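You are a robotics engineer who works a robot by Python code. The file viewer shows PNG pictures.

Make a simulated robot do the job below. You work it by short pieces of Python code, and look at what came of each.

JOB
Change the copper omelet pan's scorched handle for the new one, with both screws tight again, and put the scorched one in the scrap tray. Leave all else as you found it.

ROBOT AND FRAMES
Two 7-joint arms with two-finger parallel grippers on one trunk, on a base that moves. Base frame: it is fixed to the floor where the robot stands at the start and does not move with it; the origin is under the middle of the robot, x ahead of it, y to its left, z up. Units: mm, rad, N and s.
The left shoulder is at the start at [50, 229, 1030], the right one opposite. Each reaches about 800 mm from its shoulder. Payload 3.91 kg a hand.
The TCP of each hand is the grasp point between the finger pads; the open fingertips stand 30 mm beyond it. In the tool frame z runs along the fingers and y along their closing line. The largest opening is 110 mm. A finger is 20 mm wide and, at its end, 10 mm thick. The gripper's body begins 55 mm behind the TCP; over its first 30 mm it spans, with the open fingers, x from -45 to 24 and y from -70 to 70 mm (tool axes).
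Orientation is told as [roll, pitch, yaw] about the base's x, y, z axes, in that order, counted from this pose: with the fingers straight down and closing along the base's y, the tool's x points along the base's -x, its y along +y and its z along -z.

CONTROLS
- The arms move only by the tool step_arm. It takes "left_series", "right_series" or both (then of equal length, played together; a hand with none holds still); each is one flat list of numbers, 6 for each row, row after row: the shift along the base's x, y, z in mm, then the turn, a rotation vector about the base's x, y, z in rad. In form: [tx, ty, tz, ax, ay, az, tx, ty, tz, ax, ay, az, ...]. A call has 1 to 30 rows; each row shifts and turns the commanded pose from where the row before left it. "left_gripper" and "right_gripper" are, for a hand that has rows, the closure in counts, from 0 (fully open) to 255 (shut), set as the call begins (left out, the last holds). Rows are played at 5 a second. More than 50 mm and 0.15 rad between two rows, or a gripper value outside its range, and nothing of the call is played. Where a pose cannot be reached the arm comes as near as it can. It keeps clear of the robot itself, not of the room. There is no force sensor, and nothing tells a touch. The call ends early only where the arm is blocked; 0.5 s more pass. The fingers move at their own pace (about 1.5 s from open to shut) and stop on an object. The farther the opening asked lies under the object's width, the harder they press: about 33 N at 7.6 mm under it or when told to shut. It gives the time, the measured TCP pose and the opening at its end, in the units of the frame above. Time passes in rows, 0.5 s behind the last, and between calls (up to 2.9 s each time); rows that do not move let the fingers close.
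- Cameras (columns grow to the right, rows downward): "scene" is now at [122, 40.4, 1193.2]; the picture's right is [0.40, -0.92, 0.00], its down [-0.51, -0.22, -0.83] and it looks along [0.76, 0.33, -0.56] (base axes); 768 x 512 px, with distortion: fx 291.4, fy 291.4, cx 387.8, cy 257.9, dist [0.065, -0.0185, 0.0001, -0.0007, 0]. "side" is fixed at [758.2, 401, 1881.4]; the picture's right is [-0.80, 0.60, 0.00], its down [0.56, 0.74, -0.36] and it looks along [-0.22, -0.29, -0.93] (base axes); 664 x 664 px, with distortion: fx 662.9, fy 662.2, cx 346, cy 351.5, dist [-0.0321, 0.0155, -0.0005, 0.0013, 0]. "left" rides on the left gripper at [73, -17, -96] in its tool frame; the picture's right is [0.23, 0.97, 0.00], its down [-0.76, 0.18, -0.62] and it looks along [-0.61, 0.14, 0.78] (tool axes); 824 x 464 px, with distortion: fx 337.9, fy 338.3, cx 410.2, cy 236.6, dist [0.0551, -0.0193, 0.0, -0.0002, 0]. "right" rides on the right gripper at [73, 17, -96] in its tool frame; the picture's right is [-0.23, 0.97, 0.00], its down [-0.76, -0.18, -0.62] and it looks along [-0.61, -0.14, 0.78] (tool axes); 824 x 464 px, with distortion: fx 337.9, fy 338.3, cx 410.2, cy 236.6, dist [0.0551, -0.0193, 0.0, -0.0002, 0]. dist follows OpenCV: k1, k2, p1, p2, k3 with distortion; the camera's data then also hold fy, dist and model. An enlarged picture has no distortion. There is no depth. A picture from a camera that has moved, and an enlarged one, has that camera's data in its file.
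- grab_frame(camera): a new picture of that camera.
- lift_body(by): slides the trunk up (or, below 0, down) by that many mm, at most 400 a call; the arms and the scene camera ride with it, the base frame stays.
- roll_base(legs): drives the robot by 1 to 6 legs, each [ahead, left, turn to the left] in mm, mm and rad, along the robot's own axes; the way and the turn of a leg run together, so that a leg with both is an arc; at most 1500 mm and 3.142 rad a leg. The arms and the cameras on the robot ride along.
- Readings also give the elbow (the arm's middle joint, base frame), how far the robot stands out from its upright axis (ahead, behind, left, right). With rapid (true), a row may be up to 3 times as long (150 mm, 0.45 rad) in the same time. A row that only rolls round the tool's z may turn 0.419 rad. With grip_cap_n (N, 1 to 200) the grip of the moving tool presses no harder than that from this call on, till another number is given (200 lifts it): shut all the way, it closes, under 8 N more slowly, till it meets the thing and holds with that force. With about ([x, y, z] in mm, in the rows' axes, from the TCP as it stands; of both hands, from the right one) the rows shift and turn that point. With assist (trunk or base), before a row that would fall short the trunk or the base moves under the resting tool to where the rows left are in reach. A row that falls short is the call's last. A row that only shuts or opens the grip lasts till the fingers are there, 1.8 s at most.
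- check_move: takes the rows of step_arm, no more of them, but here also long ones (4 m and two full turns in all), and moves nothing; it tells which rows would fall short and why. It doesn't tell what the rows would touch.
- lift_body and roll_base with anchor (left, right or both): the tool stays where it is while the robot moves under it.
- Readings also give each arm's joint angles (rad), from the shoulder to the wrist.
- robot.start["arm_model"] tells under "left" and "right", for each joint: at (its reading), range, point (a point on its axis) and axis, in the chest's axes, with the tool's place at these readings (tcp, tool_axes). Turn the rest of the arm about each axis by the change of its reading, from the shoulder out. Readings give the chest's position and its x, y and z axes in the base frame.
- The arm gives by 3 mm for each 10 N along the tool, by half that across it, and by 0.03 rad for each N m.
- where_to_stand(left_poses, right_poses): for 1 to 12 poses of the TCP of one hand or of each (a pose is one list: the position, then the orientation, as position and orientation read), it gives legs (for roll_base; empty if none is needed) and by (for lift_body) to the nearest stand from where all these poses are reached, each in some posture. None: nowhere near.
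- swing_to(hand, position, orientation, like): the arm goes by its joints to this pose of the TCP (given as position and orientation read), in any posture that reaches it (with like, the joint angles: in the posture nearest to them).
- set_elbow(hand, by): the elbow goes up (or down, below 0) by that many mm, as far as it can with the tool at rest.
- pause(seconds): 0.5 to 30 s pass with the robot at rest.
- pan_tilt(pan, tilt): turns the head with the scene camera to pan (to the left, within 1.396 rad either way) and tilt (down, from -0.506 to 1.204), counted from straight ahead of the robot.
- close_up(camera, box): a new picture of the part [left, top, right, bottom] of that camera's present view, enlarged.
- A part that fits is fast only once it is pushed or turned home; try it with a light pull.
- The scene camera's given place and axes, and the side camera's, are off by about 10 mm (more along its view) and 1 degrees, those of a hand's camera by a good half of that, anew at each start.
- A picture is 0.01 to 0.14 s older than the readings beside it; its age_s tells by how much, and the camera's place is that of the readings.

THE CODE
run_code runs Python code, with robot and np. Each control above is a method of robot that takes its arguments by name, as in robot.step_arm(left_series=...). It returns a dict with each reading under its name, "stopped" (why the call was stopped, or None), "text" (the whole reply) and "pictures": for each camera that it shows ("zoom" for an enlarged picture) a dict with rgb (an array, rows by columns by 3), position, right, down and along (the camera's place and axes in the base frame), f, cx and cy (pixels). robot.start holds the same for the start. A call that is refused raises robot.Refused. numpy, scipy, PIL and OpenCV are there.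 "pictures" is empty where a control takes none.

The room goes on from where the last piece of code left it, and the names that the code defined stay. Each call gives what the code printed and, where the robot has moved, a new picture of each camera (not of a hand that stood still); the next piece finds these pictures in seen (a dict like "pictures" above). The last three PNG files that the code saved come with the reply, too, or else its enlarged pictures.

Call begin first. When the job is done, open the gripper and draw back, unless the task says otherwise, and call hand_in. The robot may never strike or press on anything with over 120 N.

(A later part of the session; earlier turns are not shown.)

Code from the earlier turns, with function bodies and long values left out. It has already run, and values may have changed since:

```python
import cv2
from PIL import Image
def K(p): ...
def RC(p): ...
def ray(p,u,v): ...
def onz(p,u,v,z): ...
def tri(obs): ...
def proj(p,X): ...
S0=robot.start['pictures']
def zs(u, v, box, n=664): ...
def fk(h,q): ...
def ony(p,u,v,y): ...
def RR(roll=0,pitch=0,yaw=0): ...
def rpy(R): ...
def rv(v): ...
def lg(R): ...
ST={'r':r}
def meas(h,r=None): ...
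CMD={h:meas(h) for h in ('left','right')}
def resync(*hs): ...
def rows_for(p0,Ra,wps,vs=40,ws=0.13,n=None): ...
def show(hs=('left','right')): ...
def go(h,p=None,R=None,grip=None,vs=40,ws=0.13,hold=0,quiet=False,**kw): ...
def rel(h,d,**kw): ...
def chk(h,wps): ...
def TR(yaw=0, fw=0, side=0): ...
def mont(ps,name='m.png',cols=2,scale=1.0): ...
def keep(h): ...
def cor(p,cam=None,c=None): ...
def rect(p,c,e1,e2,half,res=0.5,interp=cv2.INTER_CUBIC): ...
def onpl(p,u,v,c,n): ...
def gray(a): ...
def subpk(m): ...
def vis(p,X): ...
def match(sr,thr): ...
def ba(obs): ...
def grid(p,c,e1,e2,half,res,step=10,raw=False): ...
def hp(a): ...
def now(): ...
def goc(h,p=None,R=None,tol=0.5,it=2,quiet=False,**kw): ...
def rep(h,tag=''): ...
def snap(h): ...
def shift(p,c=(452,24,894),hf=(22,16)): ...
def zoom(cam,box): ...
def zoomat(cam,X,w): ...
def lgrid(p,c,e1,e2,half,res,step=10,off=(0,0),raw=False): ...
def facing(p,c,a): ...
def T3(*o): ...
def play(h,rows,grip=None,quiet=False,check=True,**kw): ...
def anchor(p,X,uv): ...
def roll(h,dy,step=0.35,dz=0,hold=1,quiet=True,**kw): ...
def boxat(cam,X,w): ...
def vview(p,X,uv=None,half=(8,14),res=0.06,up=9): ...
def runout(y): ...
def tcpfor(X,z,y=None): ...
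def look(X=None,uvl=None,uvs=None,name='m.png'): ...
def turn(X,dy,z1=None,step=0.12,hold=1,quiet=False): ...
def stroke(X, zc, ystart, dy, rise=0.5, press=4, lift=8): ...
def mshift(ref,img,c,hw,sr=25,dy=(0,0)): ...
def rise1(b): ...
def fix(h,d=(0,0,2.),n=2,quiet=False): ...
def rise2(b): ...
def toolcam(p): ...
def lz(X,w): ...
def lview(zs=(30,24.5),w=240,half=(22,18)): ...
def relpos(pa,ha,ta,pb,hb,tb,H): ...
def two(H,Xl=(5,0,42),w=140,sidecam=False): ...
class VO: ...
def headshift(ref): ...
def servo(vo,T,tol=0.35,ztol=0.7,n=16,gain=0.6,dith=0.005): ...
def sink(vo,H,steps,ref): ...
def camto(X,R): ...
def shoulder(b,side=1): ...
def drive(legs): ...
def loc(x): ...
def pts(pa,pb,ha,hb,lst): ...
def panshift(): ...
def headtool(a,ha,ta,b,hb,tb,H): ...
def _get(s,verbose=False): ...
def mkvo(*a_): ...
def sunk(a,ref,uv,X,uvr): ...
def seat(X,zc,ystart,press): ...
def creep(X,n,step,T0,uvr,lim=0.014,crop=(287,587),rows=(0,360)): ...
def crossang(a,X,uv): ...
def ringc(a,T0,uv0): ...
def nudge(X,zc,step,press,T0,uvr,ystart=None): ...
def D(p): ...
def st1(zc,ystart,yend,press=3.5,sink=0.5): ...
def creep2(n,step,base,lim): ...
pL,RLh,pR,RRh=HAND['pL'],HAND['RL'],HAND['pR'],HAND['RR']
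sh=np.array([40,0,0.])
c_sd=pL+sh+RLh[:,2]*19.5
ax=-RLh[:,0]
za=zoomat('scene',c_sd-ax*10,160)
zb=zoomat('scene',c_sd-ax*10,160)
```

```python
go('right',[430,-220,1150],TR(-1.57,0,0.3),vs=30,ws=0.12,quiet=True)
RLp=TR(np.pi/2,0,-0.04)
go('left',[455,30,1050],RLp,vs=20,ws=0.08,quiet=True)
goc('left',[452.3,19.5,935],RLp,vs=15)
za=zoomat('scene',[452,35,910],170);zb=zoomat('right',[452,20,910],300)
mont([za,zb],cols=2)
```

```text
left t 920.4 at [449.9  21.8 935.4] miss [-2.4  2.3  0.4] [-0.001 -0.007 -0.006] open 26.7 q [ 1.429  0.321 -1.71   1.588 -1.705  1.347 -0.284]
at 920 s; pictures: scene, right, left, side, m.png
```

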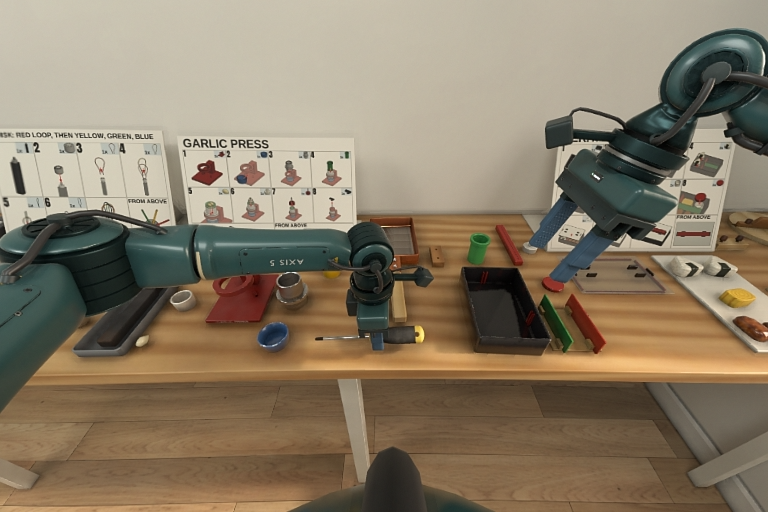

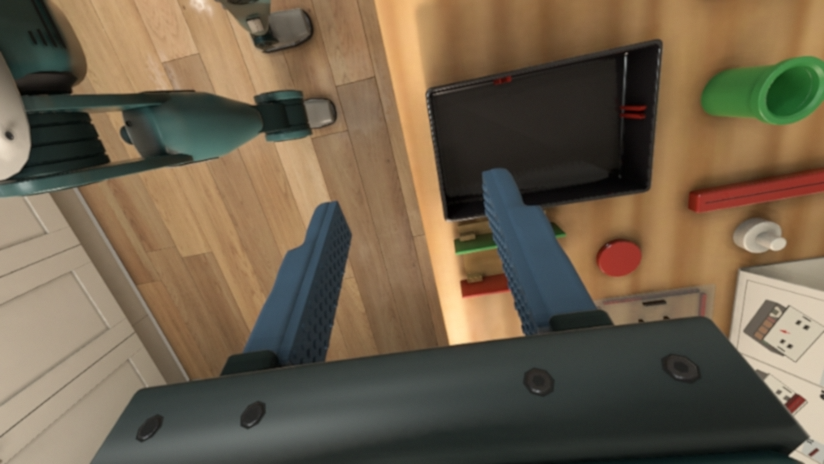

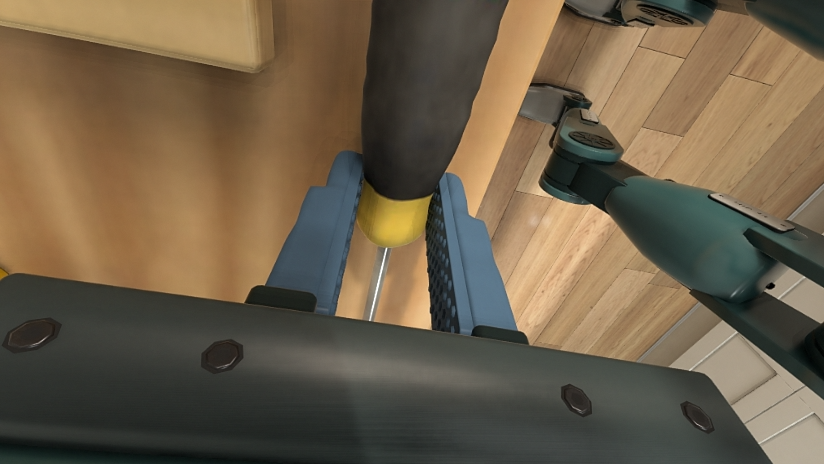

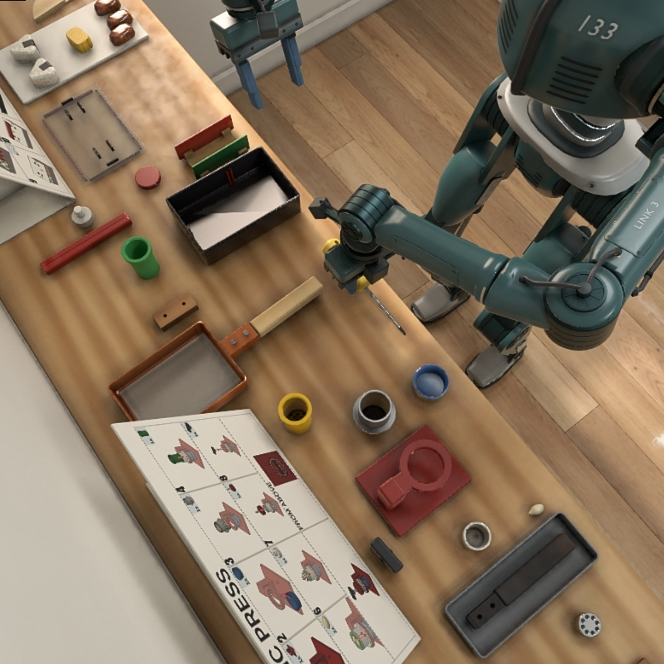

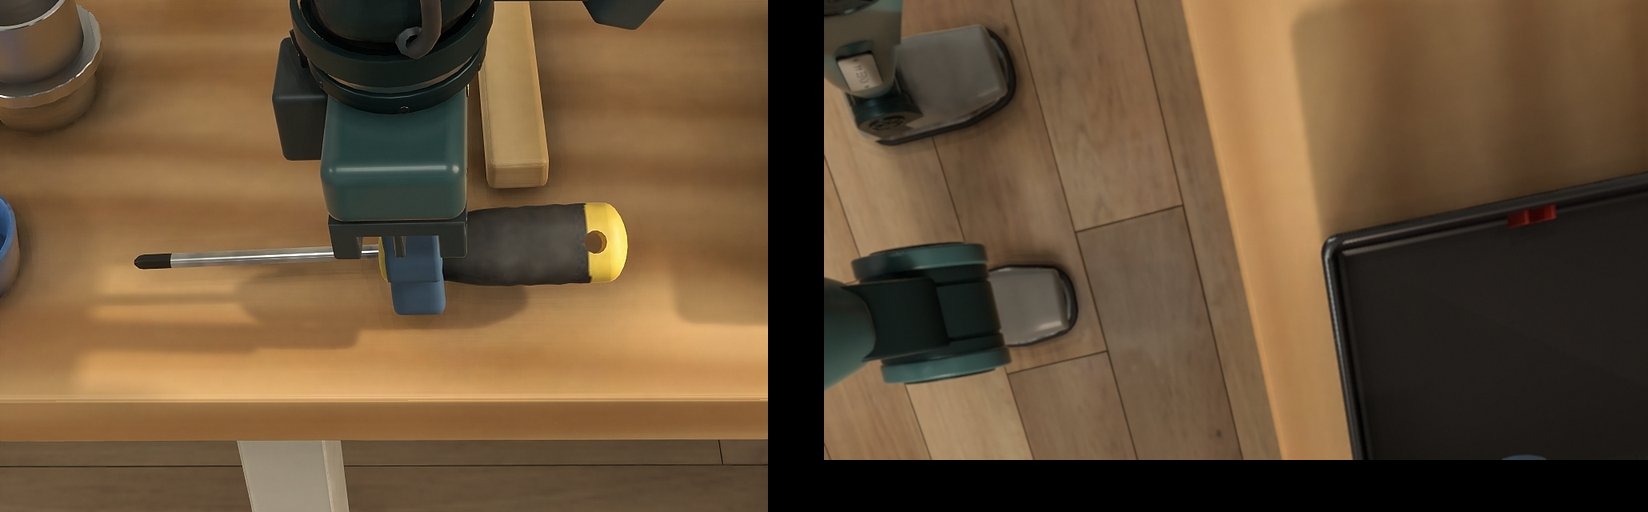

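```python
m=meas('left')[0];d=np.array([454,19.5,0])-m;d[2]=0
rel('left',d+[0,0,-12],vs=6,hold=1,quiet=True)
ims=[]
for k in range(4):
    z=[918,916,914.5,913.2][k];rel('left',[0,0,z-(935.4-12 if k==0 else [918,916,914.5][k-1])],vs=2,hold=1,quiet=True)
    print(z,meas('left')[0],CMD['left'][0],ST['r']['left_opening']);ims.append(zoom('scene',[300,310,450,375])['rgb'])
mont(ims,cols=2)
```

```text
918 [455.9  20.3 918.4] [455.3  17.6 916.4] 26.7
916 [455.8  19.5 916.9] [455.3  17.6 914.4] 26.7
914.5 [456.   18.8 914.2] [455.3  17.6 912.9] 26.7
913.2 [454.9  18.9 913.4] [455.3  17.6 911.6] 26.7
at 924 s; pictures: scene, left, side, m.png
```

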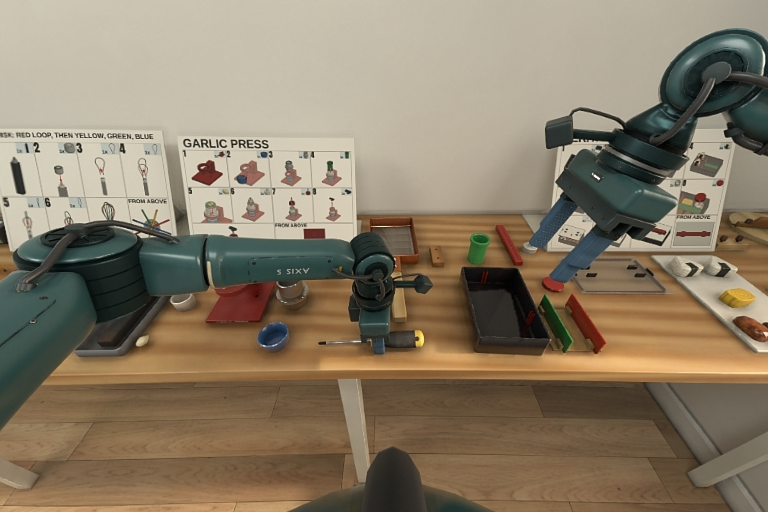

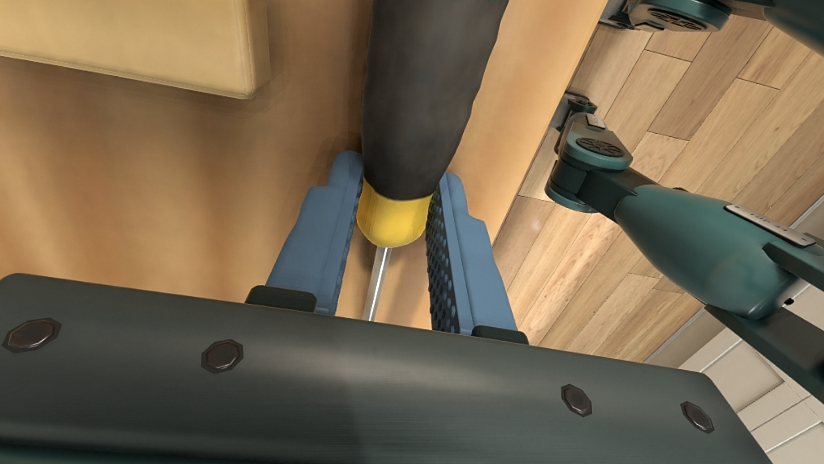

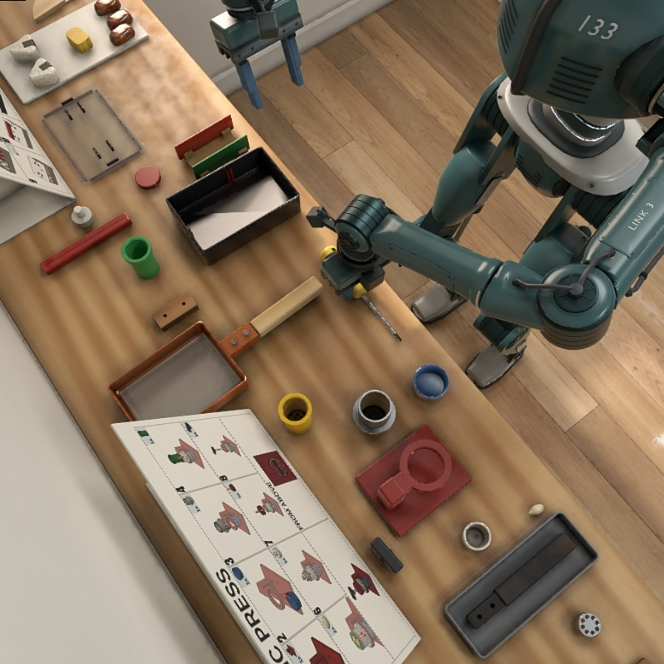

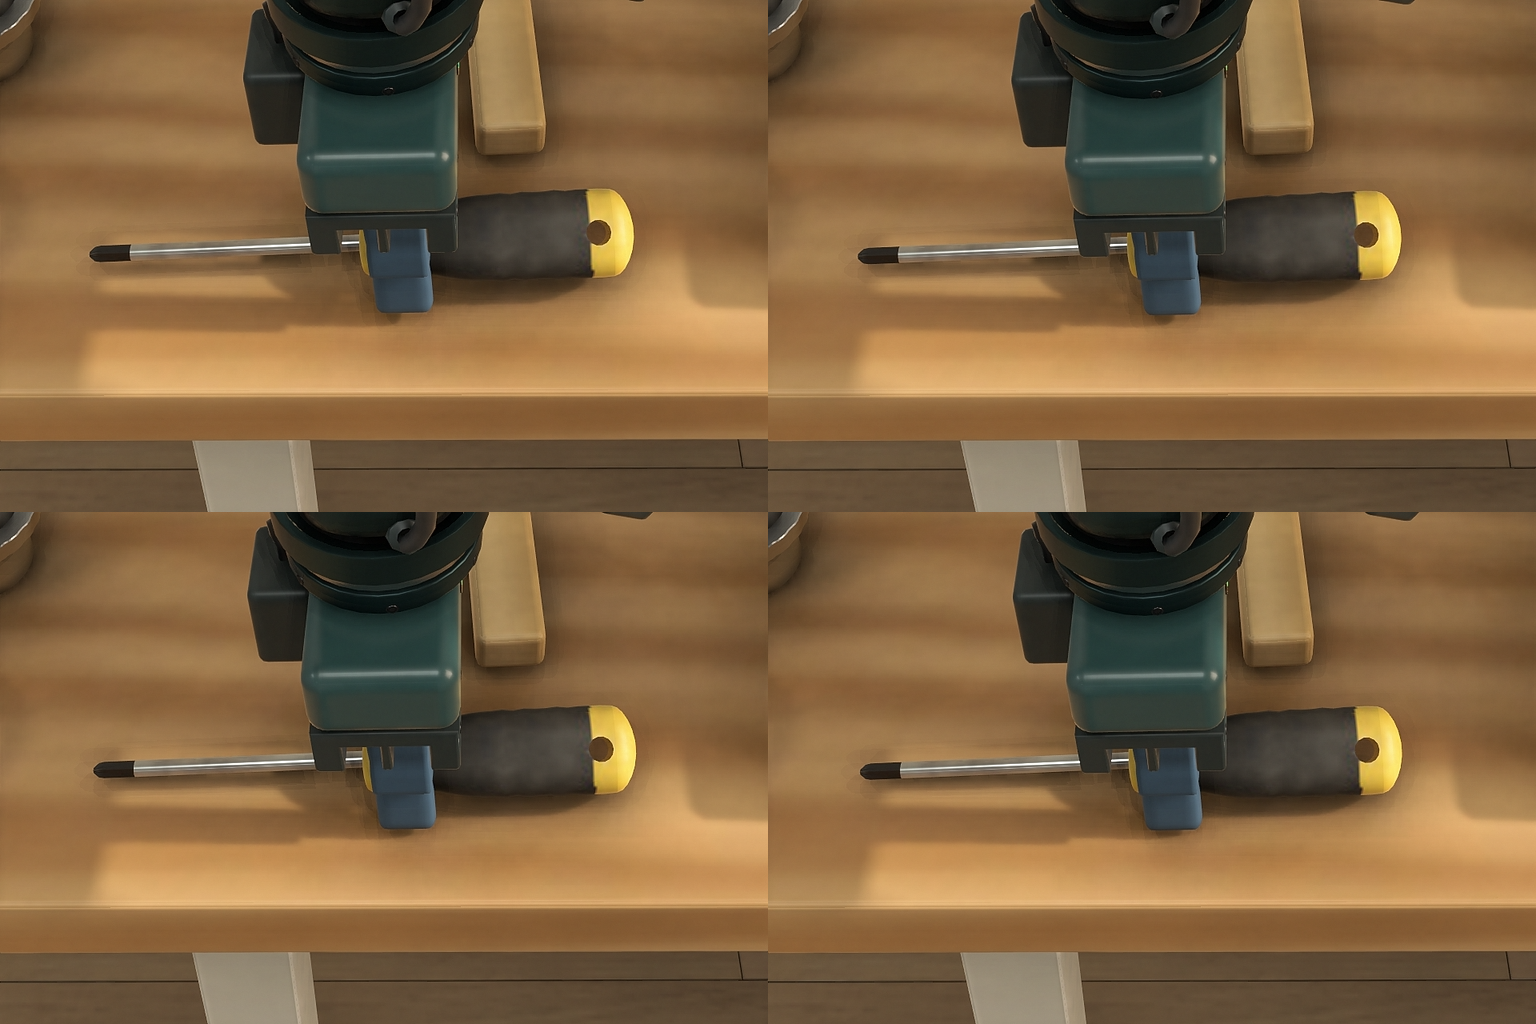

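```python
rel('left',[0,0,-0.8],vs=2,hold=1,quiet=True);print(meas('left')[0])
ims=[]
for g in (180,160,130):
    go('left',grip=g,hold=5,quiet=True);print(ST['r']['left_opening']);ims.append(snap('left')['rgb'][:330,200:620])
ST['r']=robot.pause(seconds=2);ims.append(snap('left')['rgb'][:330,200:620])
mont(ims,cols=4)
```

```text
[454.8  19.  913.2]
32.5
40.7
53.5
at 931 s; pictures: scene, left, side, m.png
```

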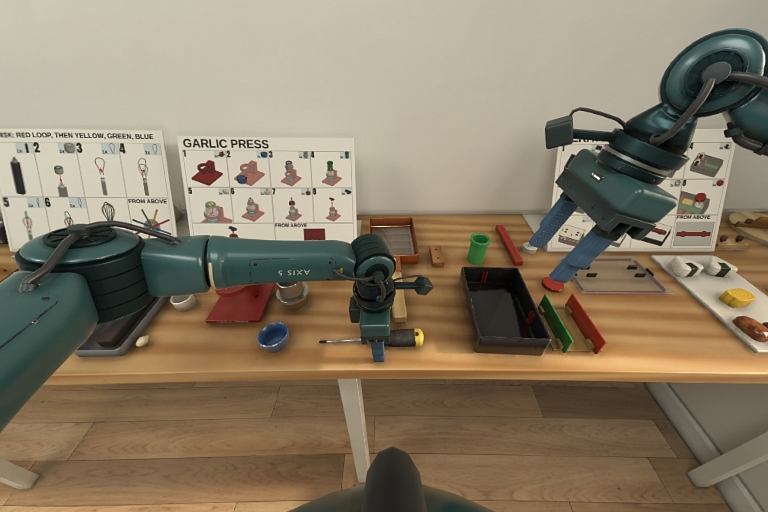

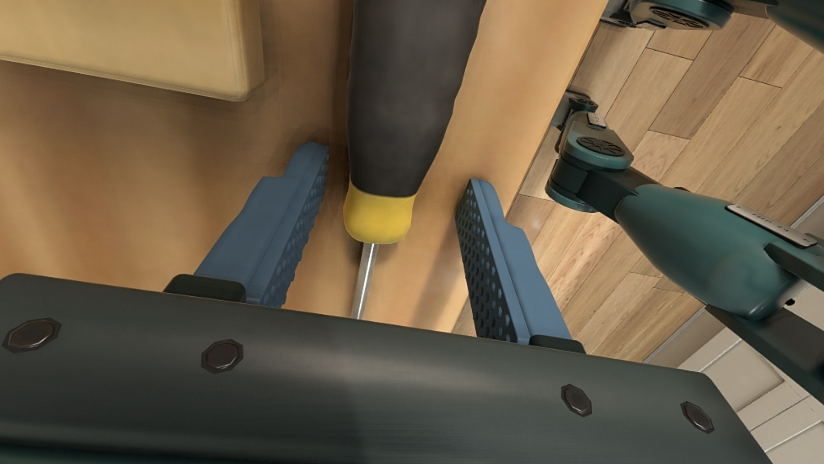

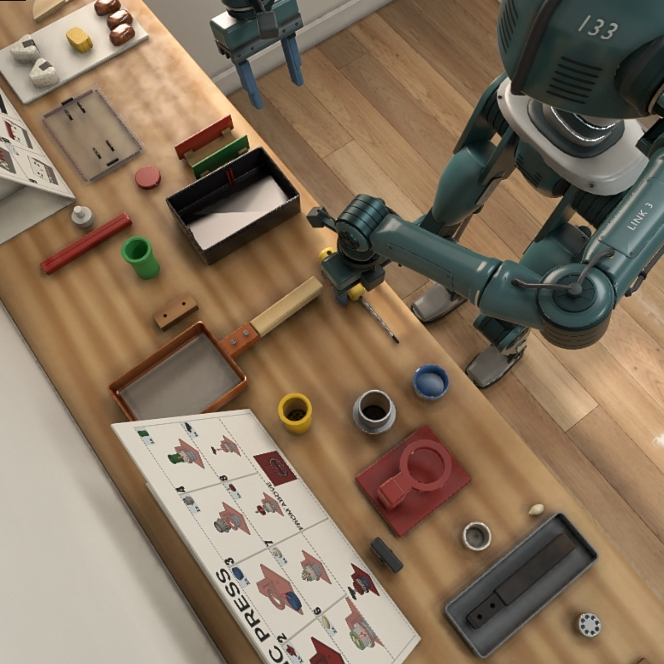

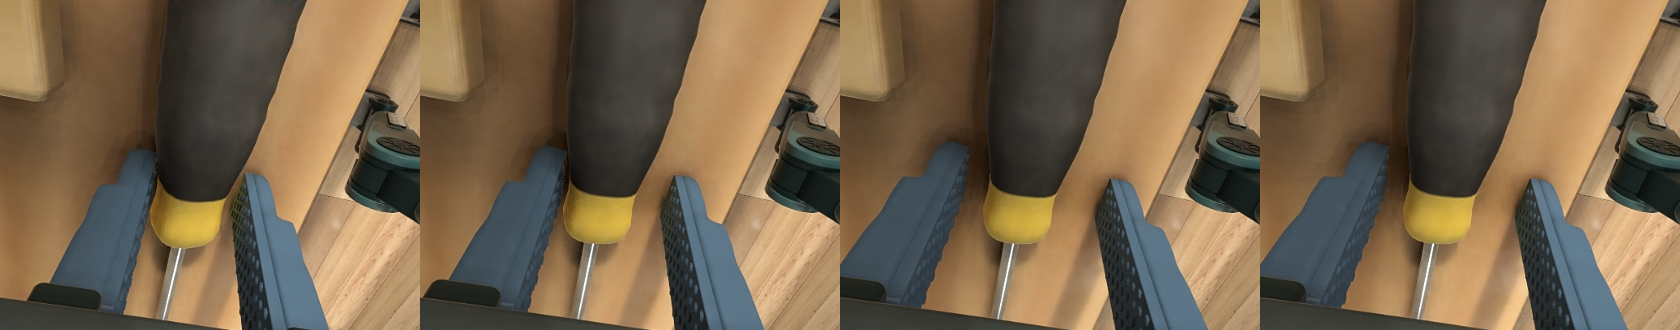

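```python
rel('left',[0,0,50],vs=12,quiet=True)
rel('left',[0,0,110],vs=30,quiet=True)
go('left',[330,260,1160],TR(np.pi/2,0,-0.3),grip=0,vs=35,hold=1)
go('right',[330,-260,1160],grip=0,vs=35,hold=3)
f=snap('side');a0=S0['side']['rgb'];a1=f['rgb']
g=lambda a:cv2.GaussianBlur(a.astype(np.float32),(0,0),1.2)
A0,A1=g(a0),g(a1);A1*=np.median(A0/(A1+1e-3),axis=(0,1))
dd=np.clip(np.abs(A0-A1).max(2)*3,0,255).astype(np.uint8)
mont([a0,a1,np.dstack([dd]*3)],cols=3)
Image.fromarray(zoomat('scene',[547,529,890],170)['rgb']).save('a.png')
Image.fromarray(zoomat('scene',[620,-15,900],170)['rgb']).save('b.png')
```

```text
left t 936.3 pos [ 331.4  259.3 1159.6] rpy [-0.001  0.303  1.57 ] open 110.4 err [ 1.4 -0.7 -0.4] [-0.003 -0.001 -0.   ] q [ 1.656  1.347 -1.255  2.203 -1.126  1.635 -0.637] elb [137.9, 526.1, 1244.0]
right t 937.8 pos [ 329.6 -261.4 1159.8] rpy [-0.002  0.303 -1.572] open 110.1 err [-0.4 -1.4 -0.2] [ 0.003  0.002 -0.001] q [ 1.731  1.351 -1.337  2.204 -1.115  1.623 -0.642] elb [132.5, -527.8, 1249.4]
at 938 s; pictures: scene, right, left, side, m.png, a.png, b.png
```

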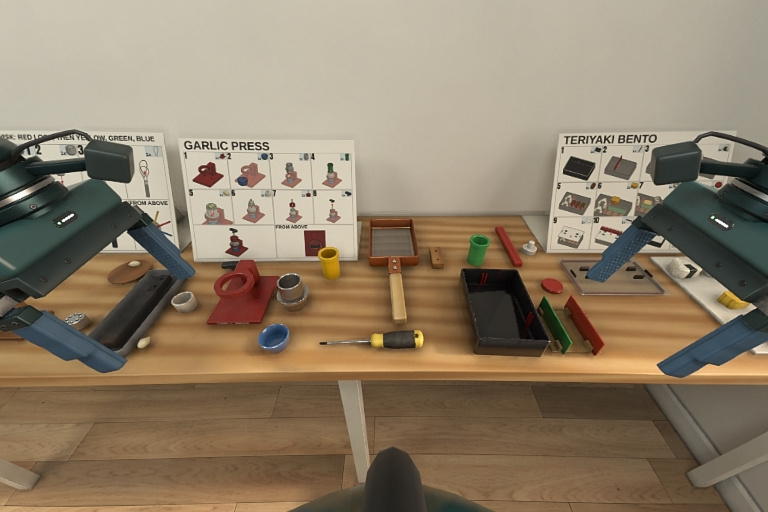

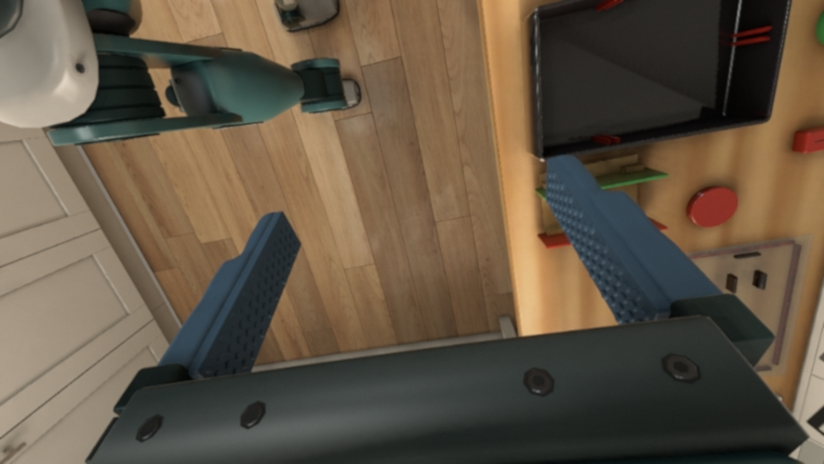

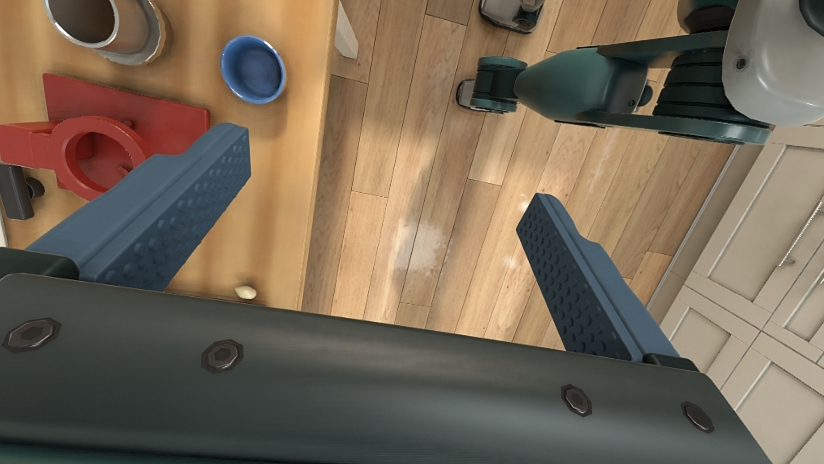

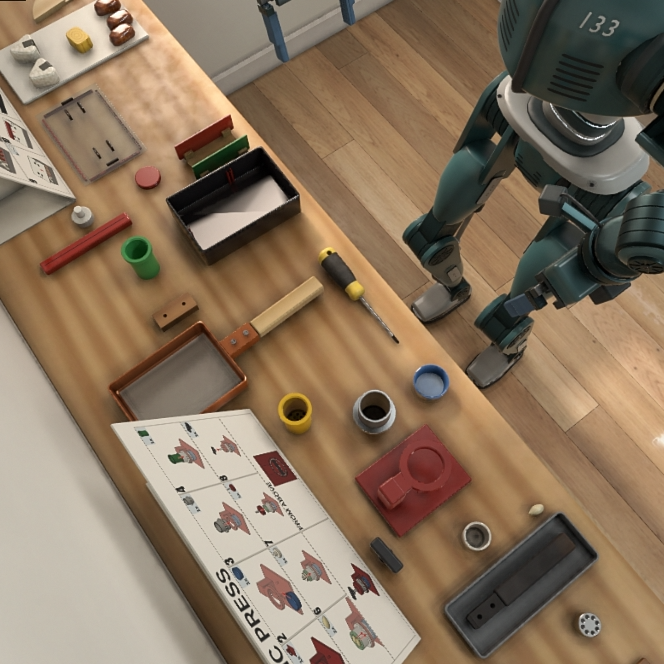

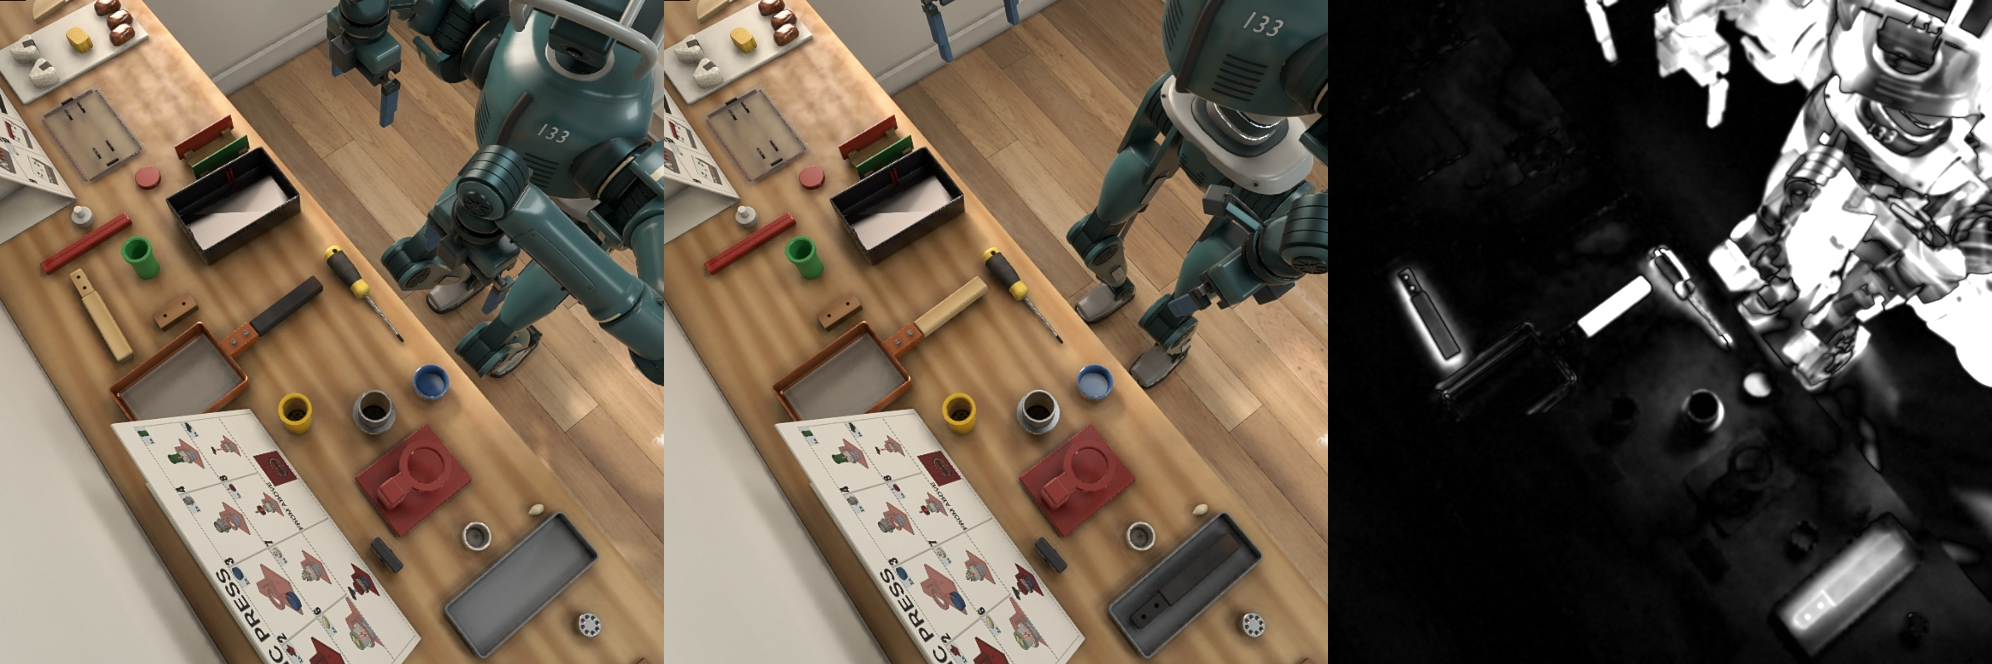

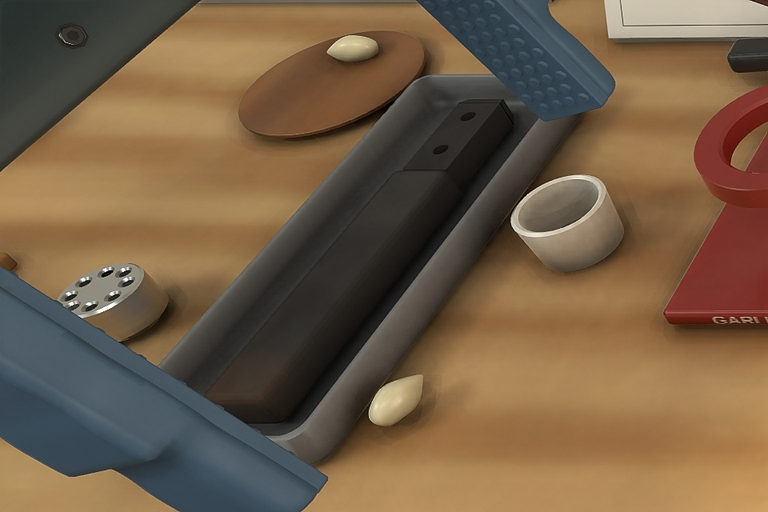

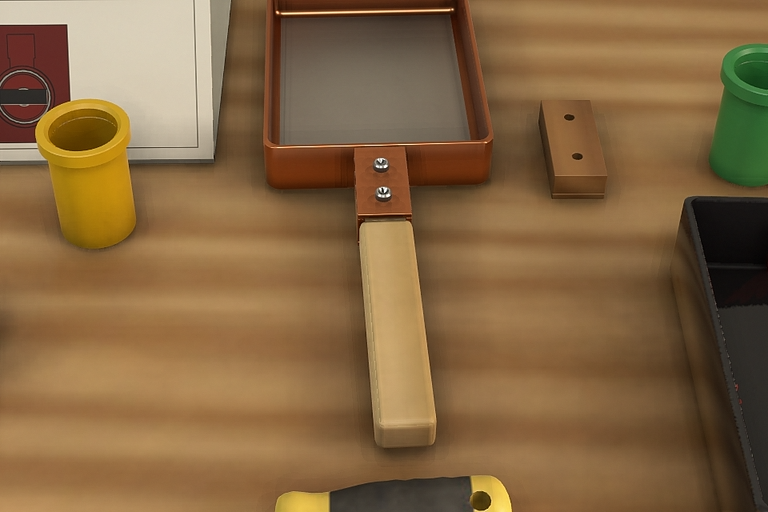

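Request:
hand_in()

```text
Handed in.
```

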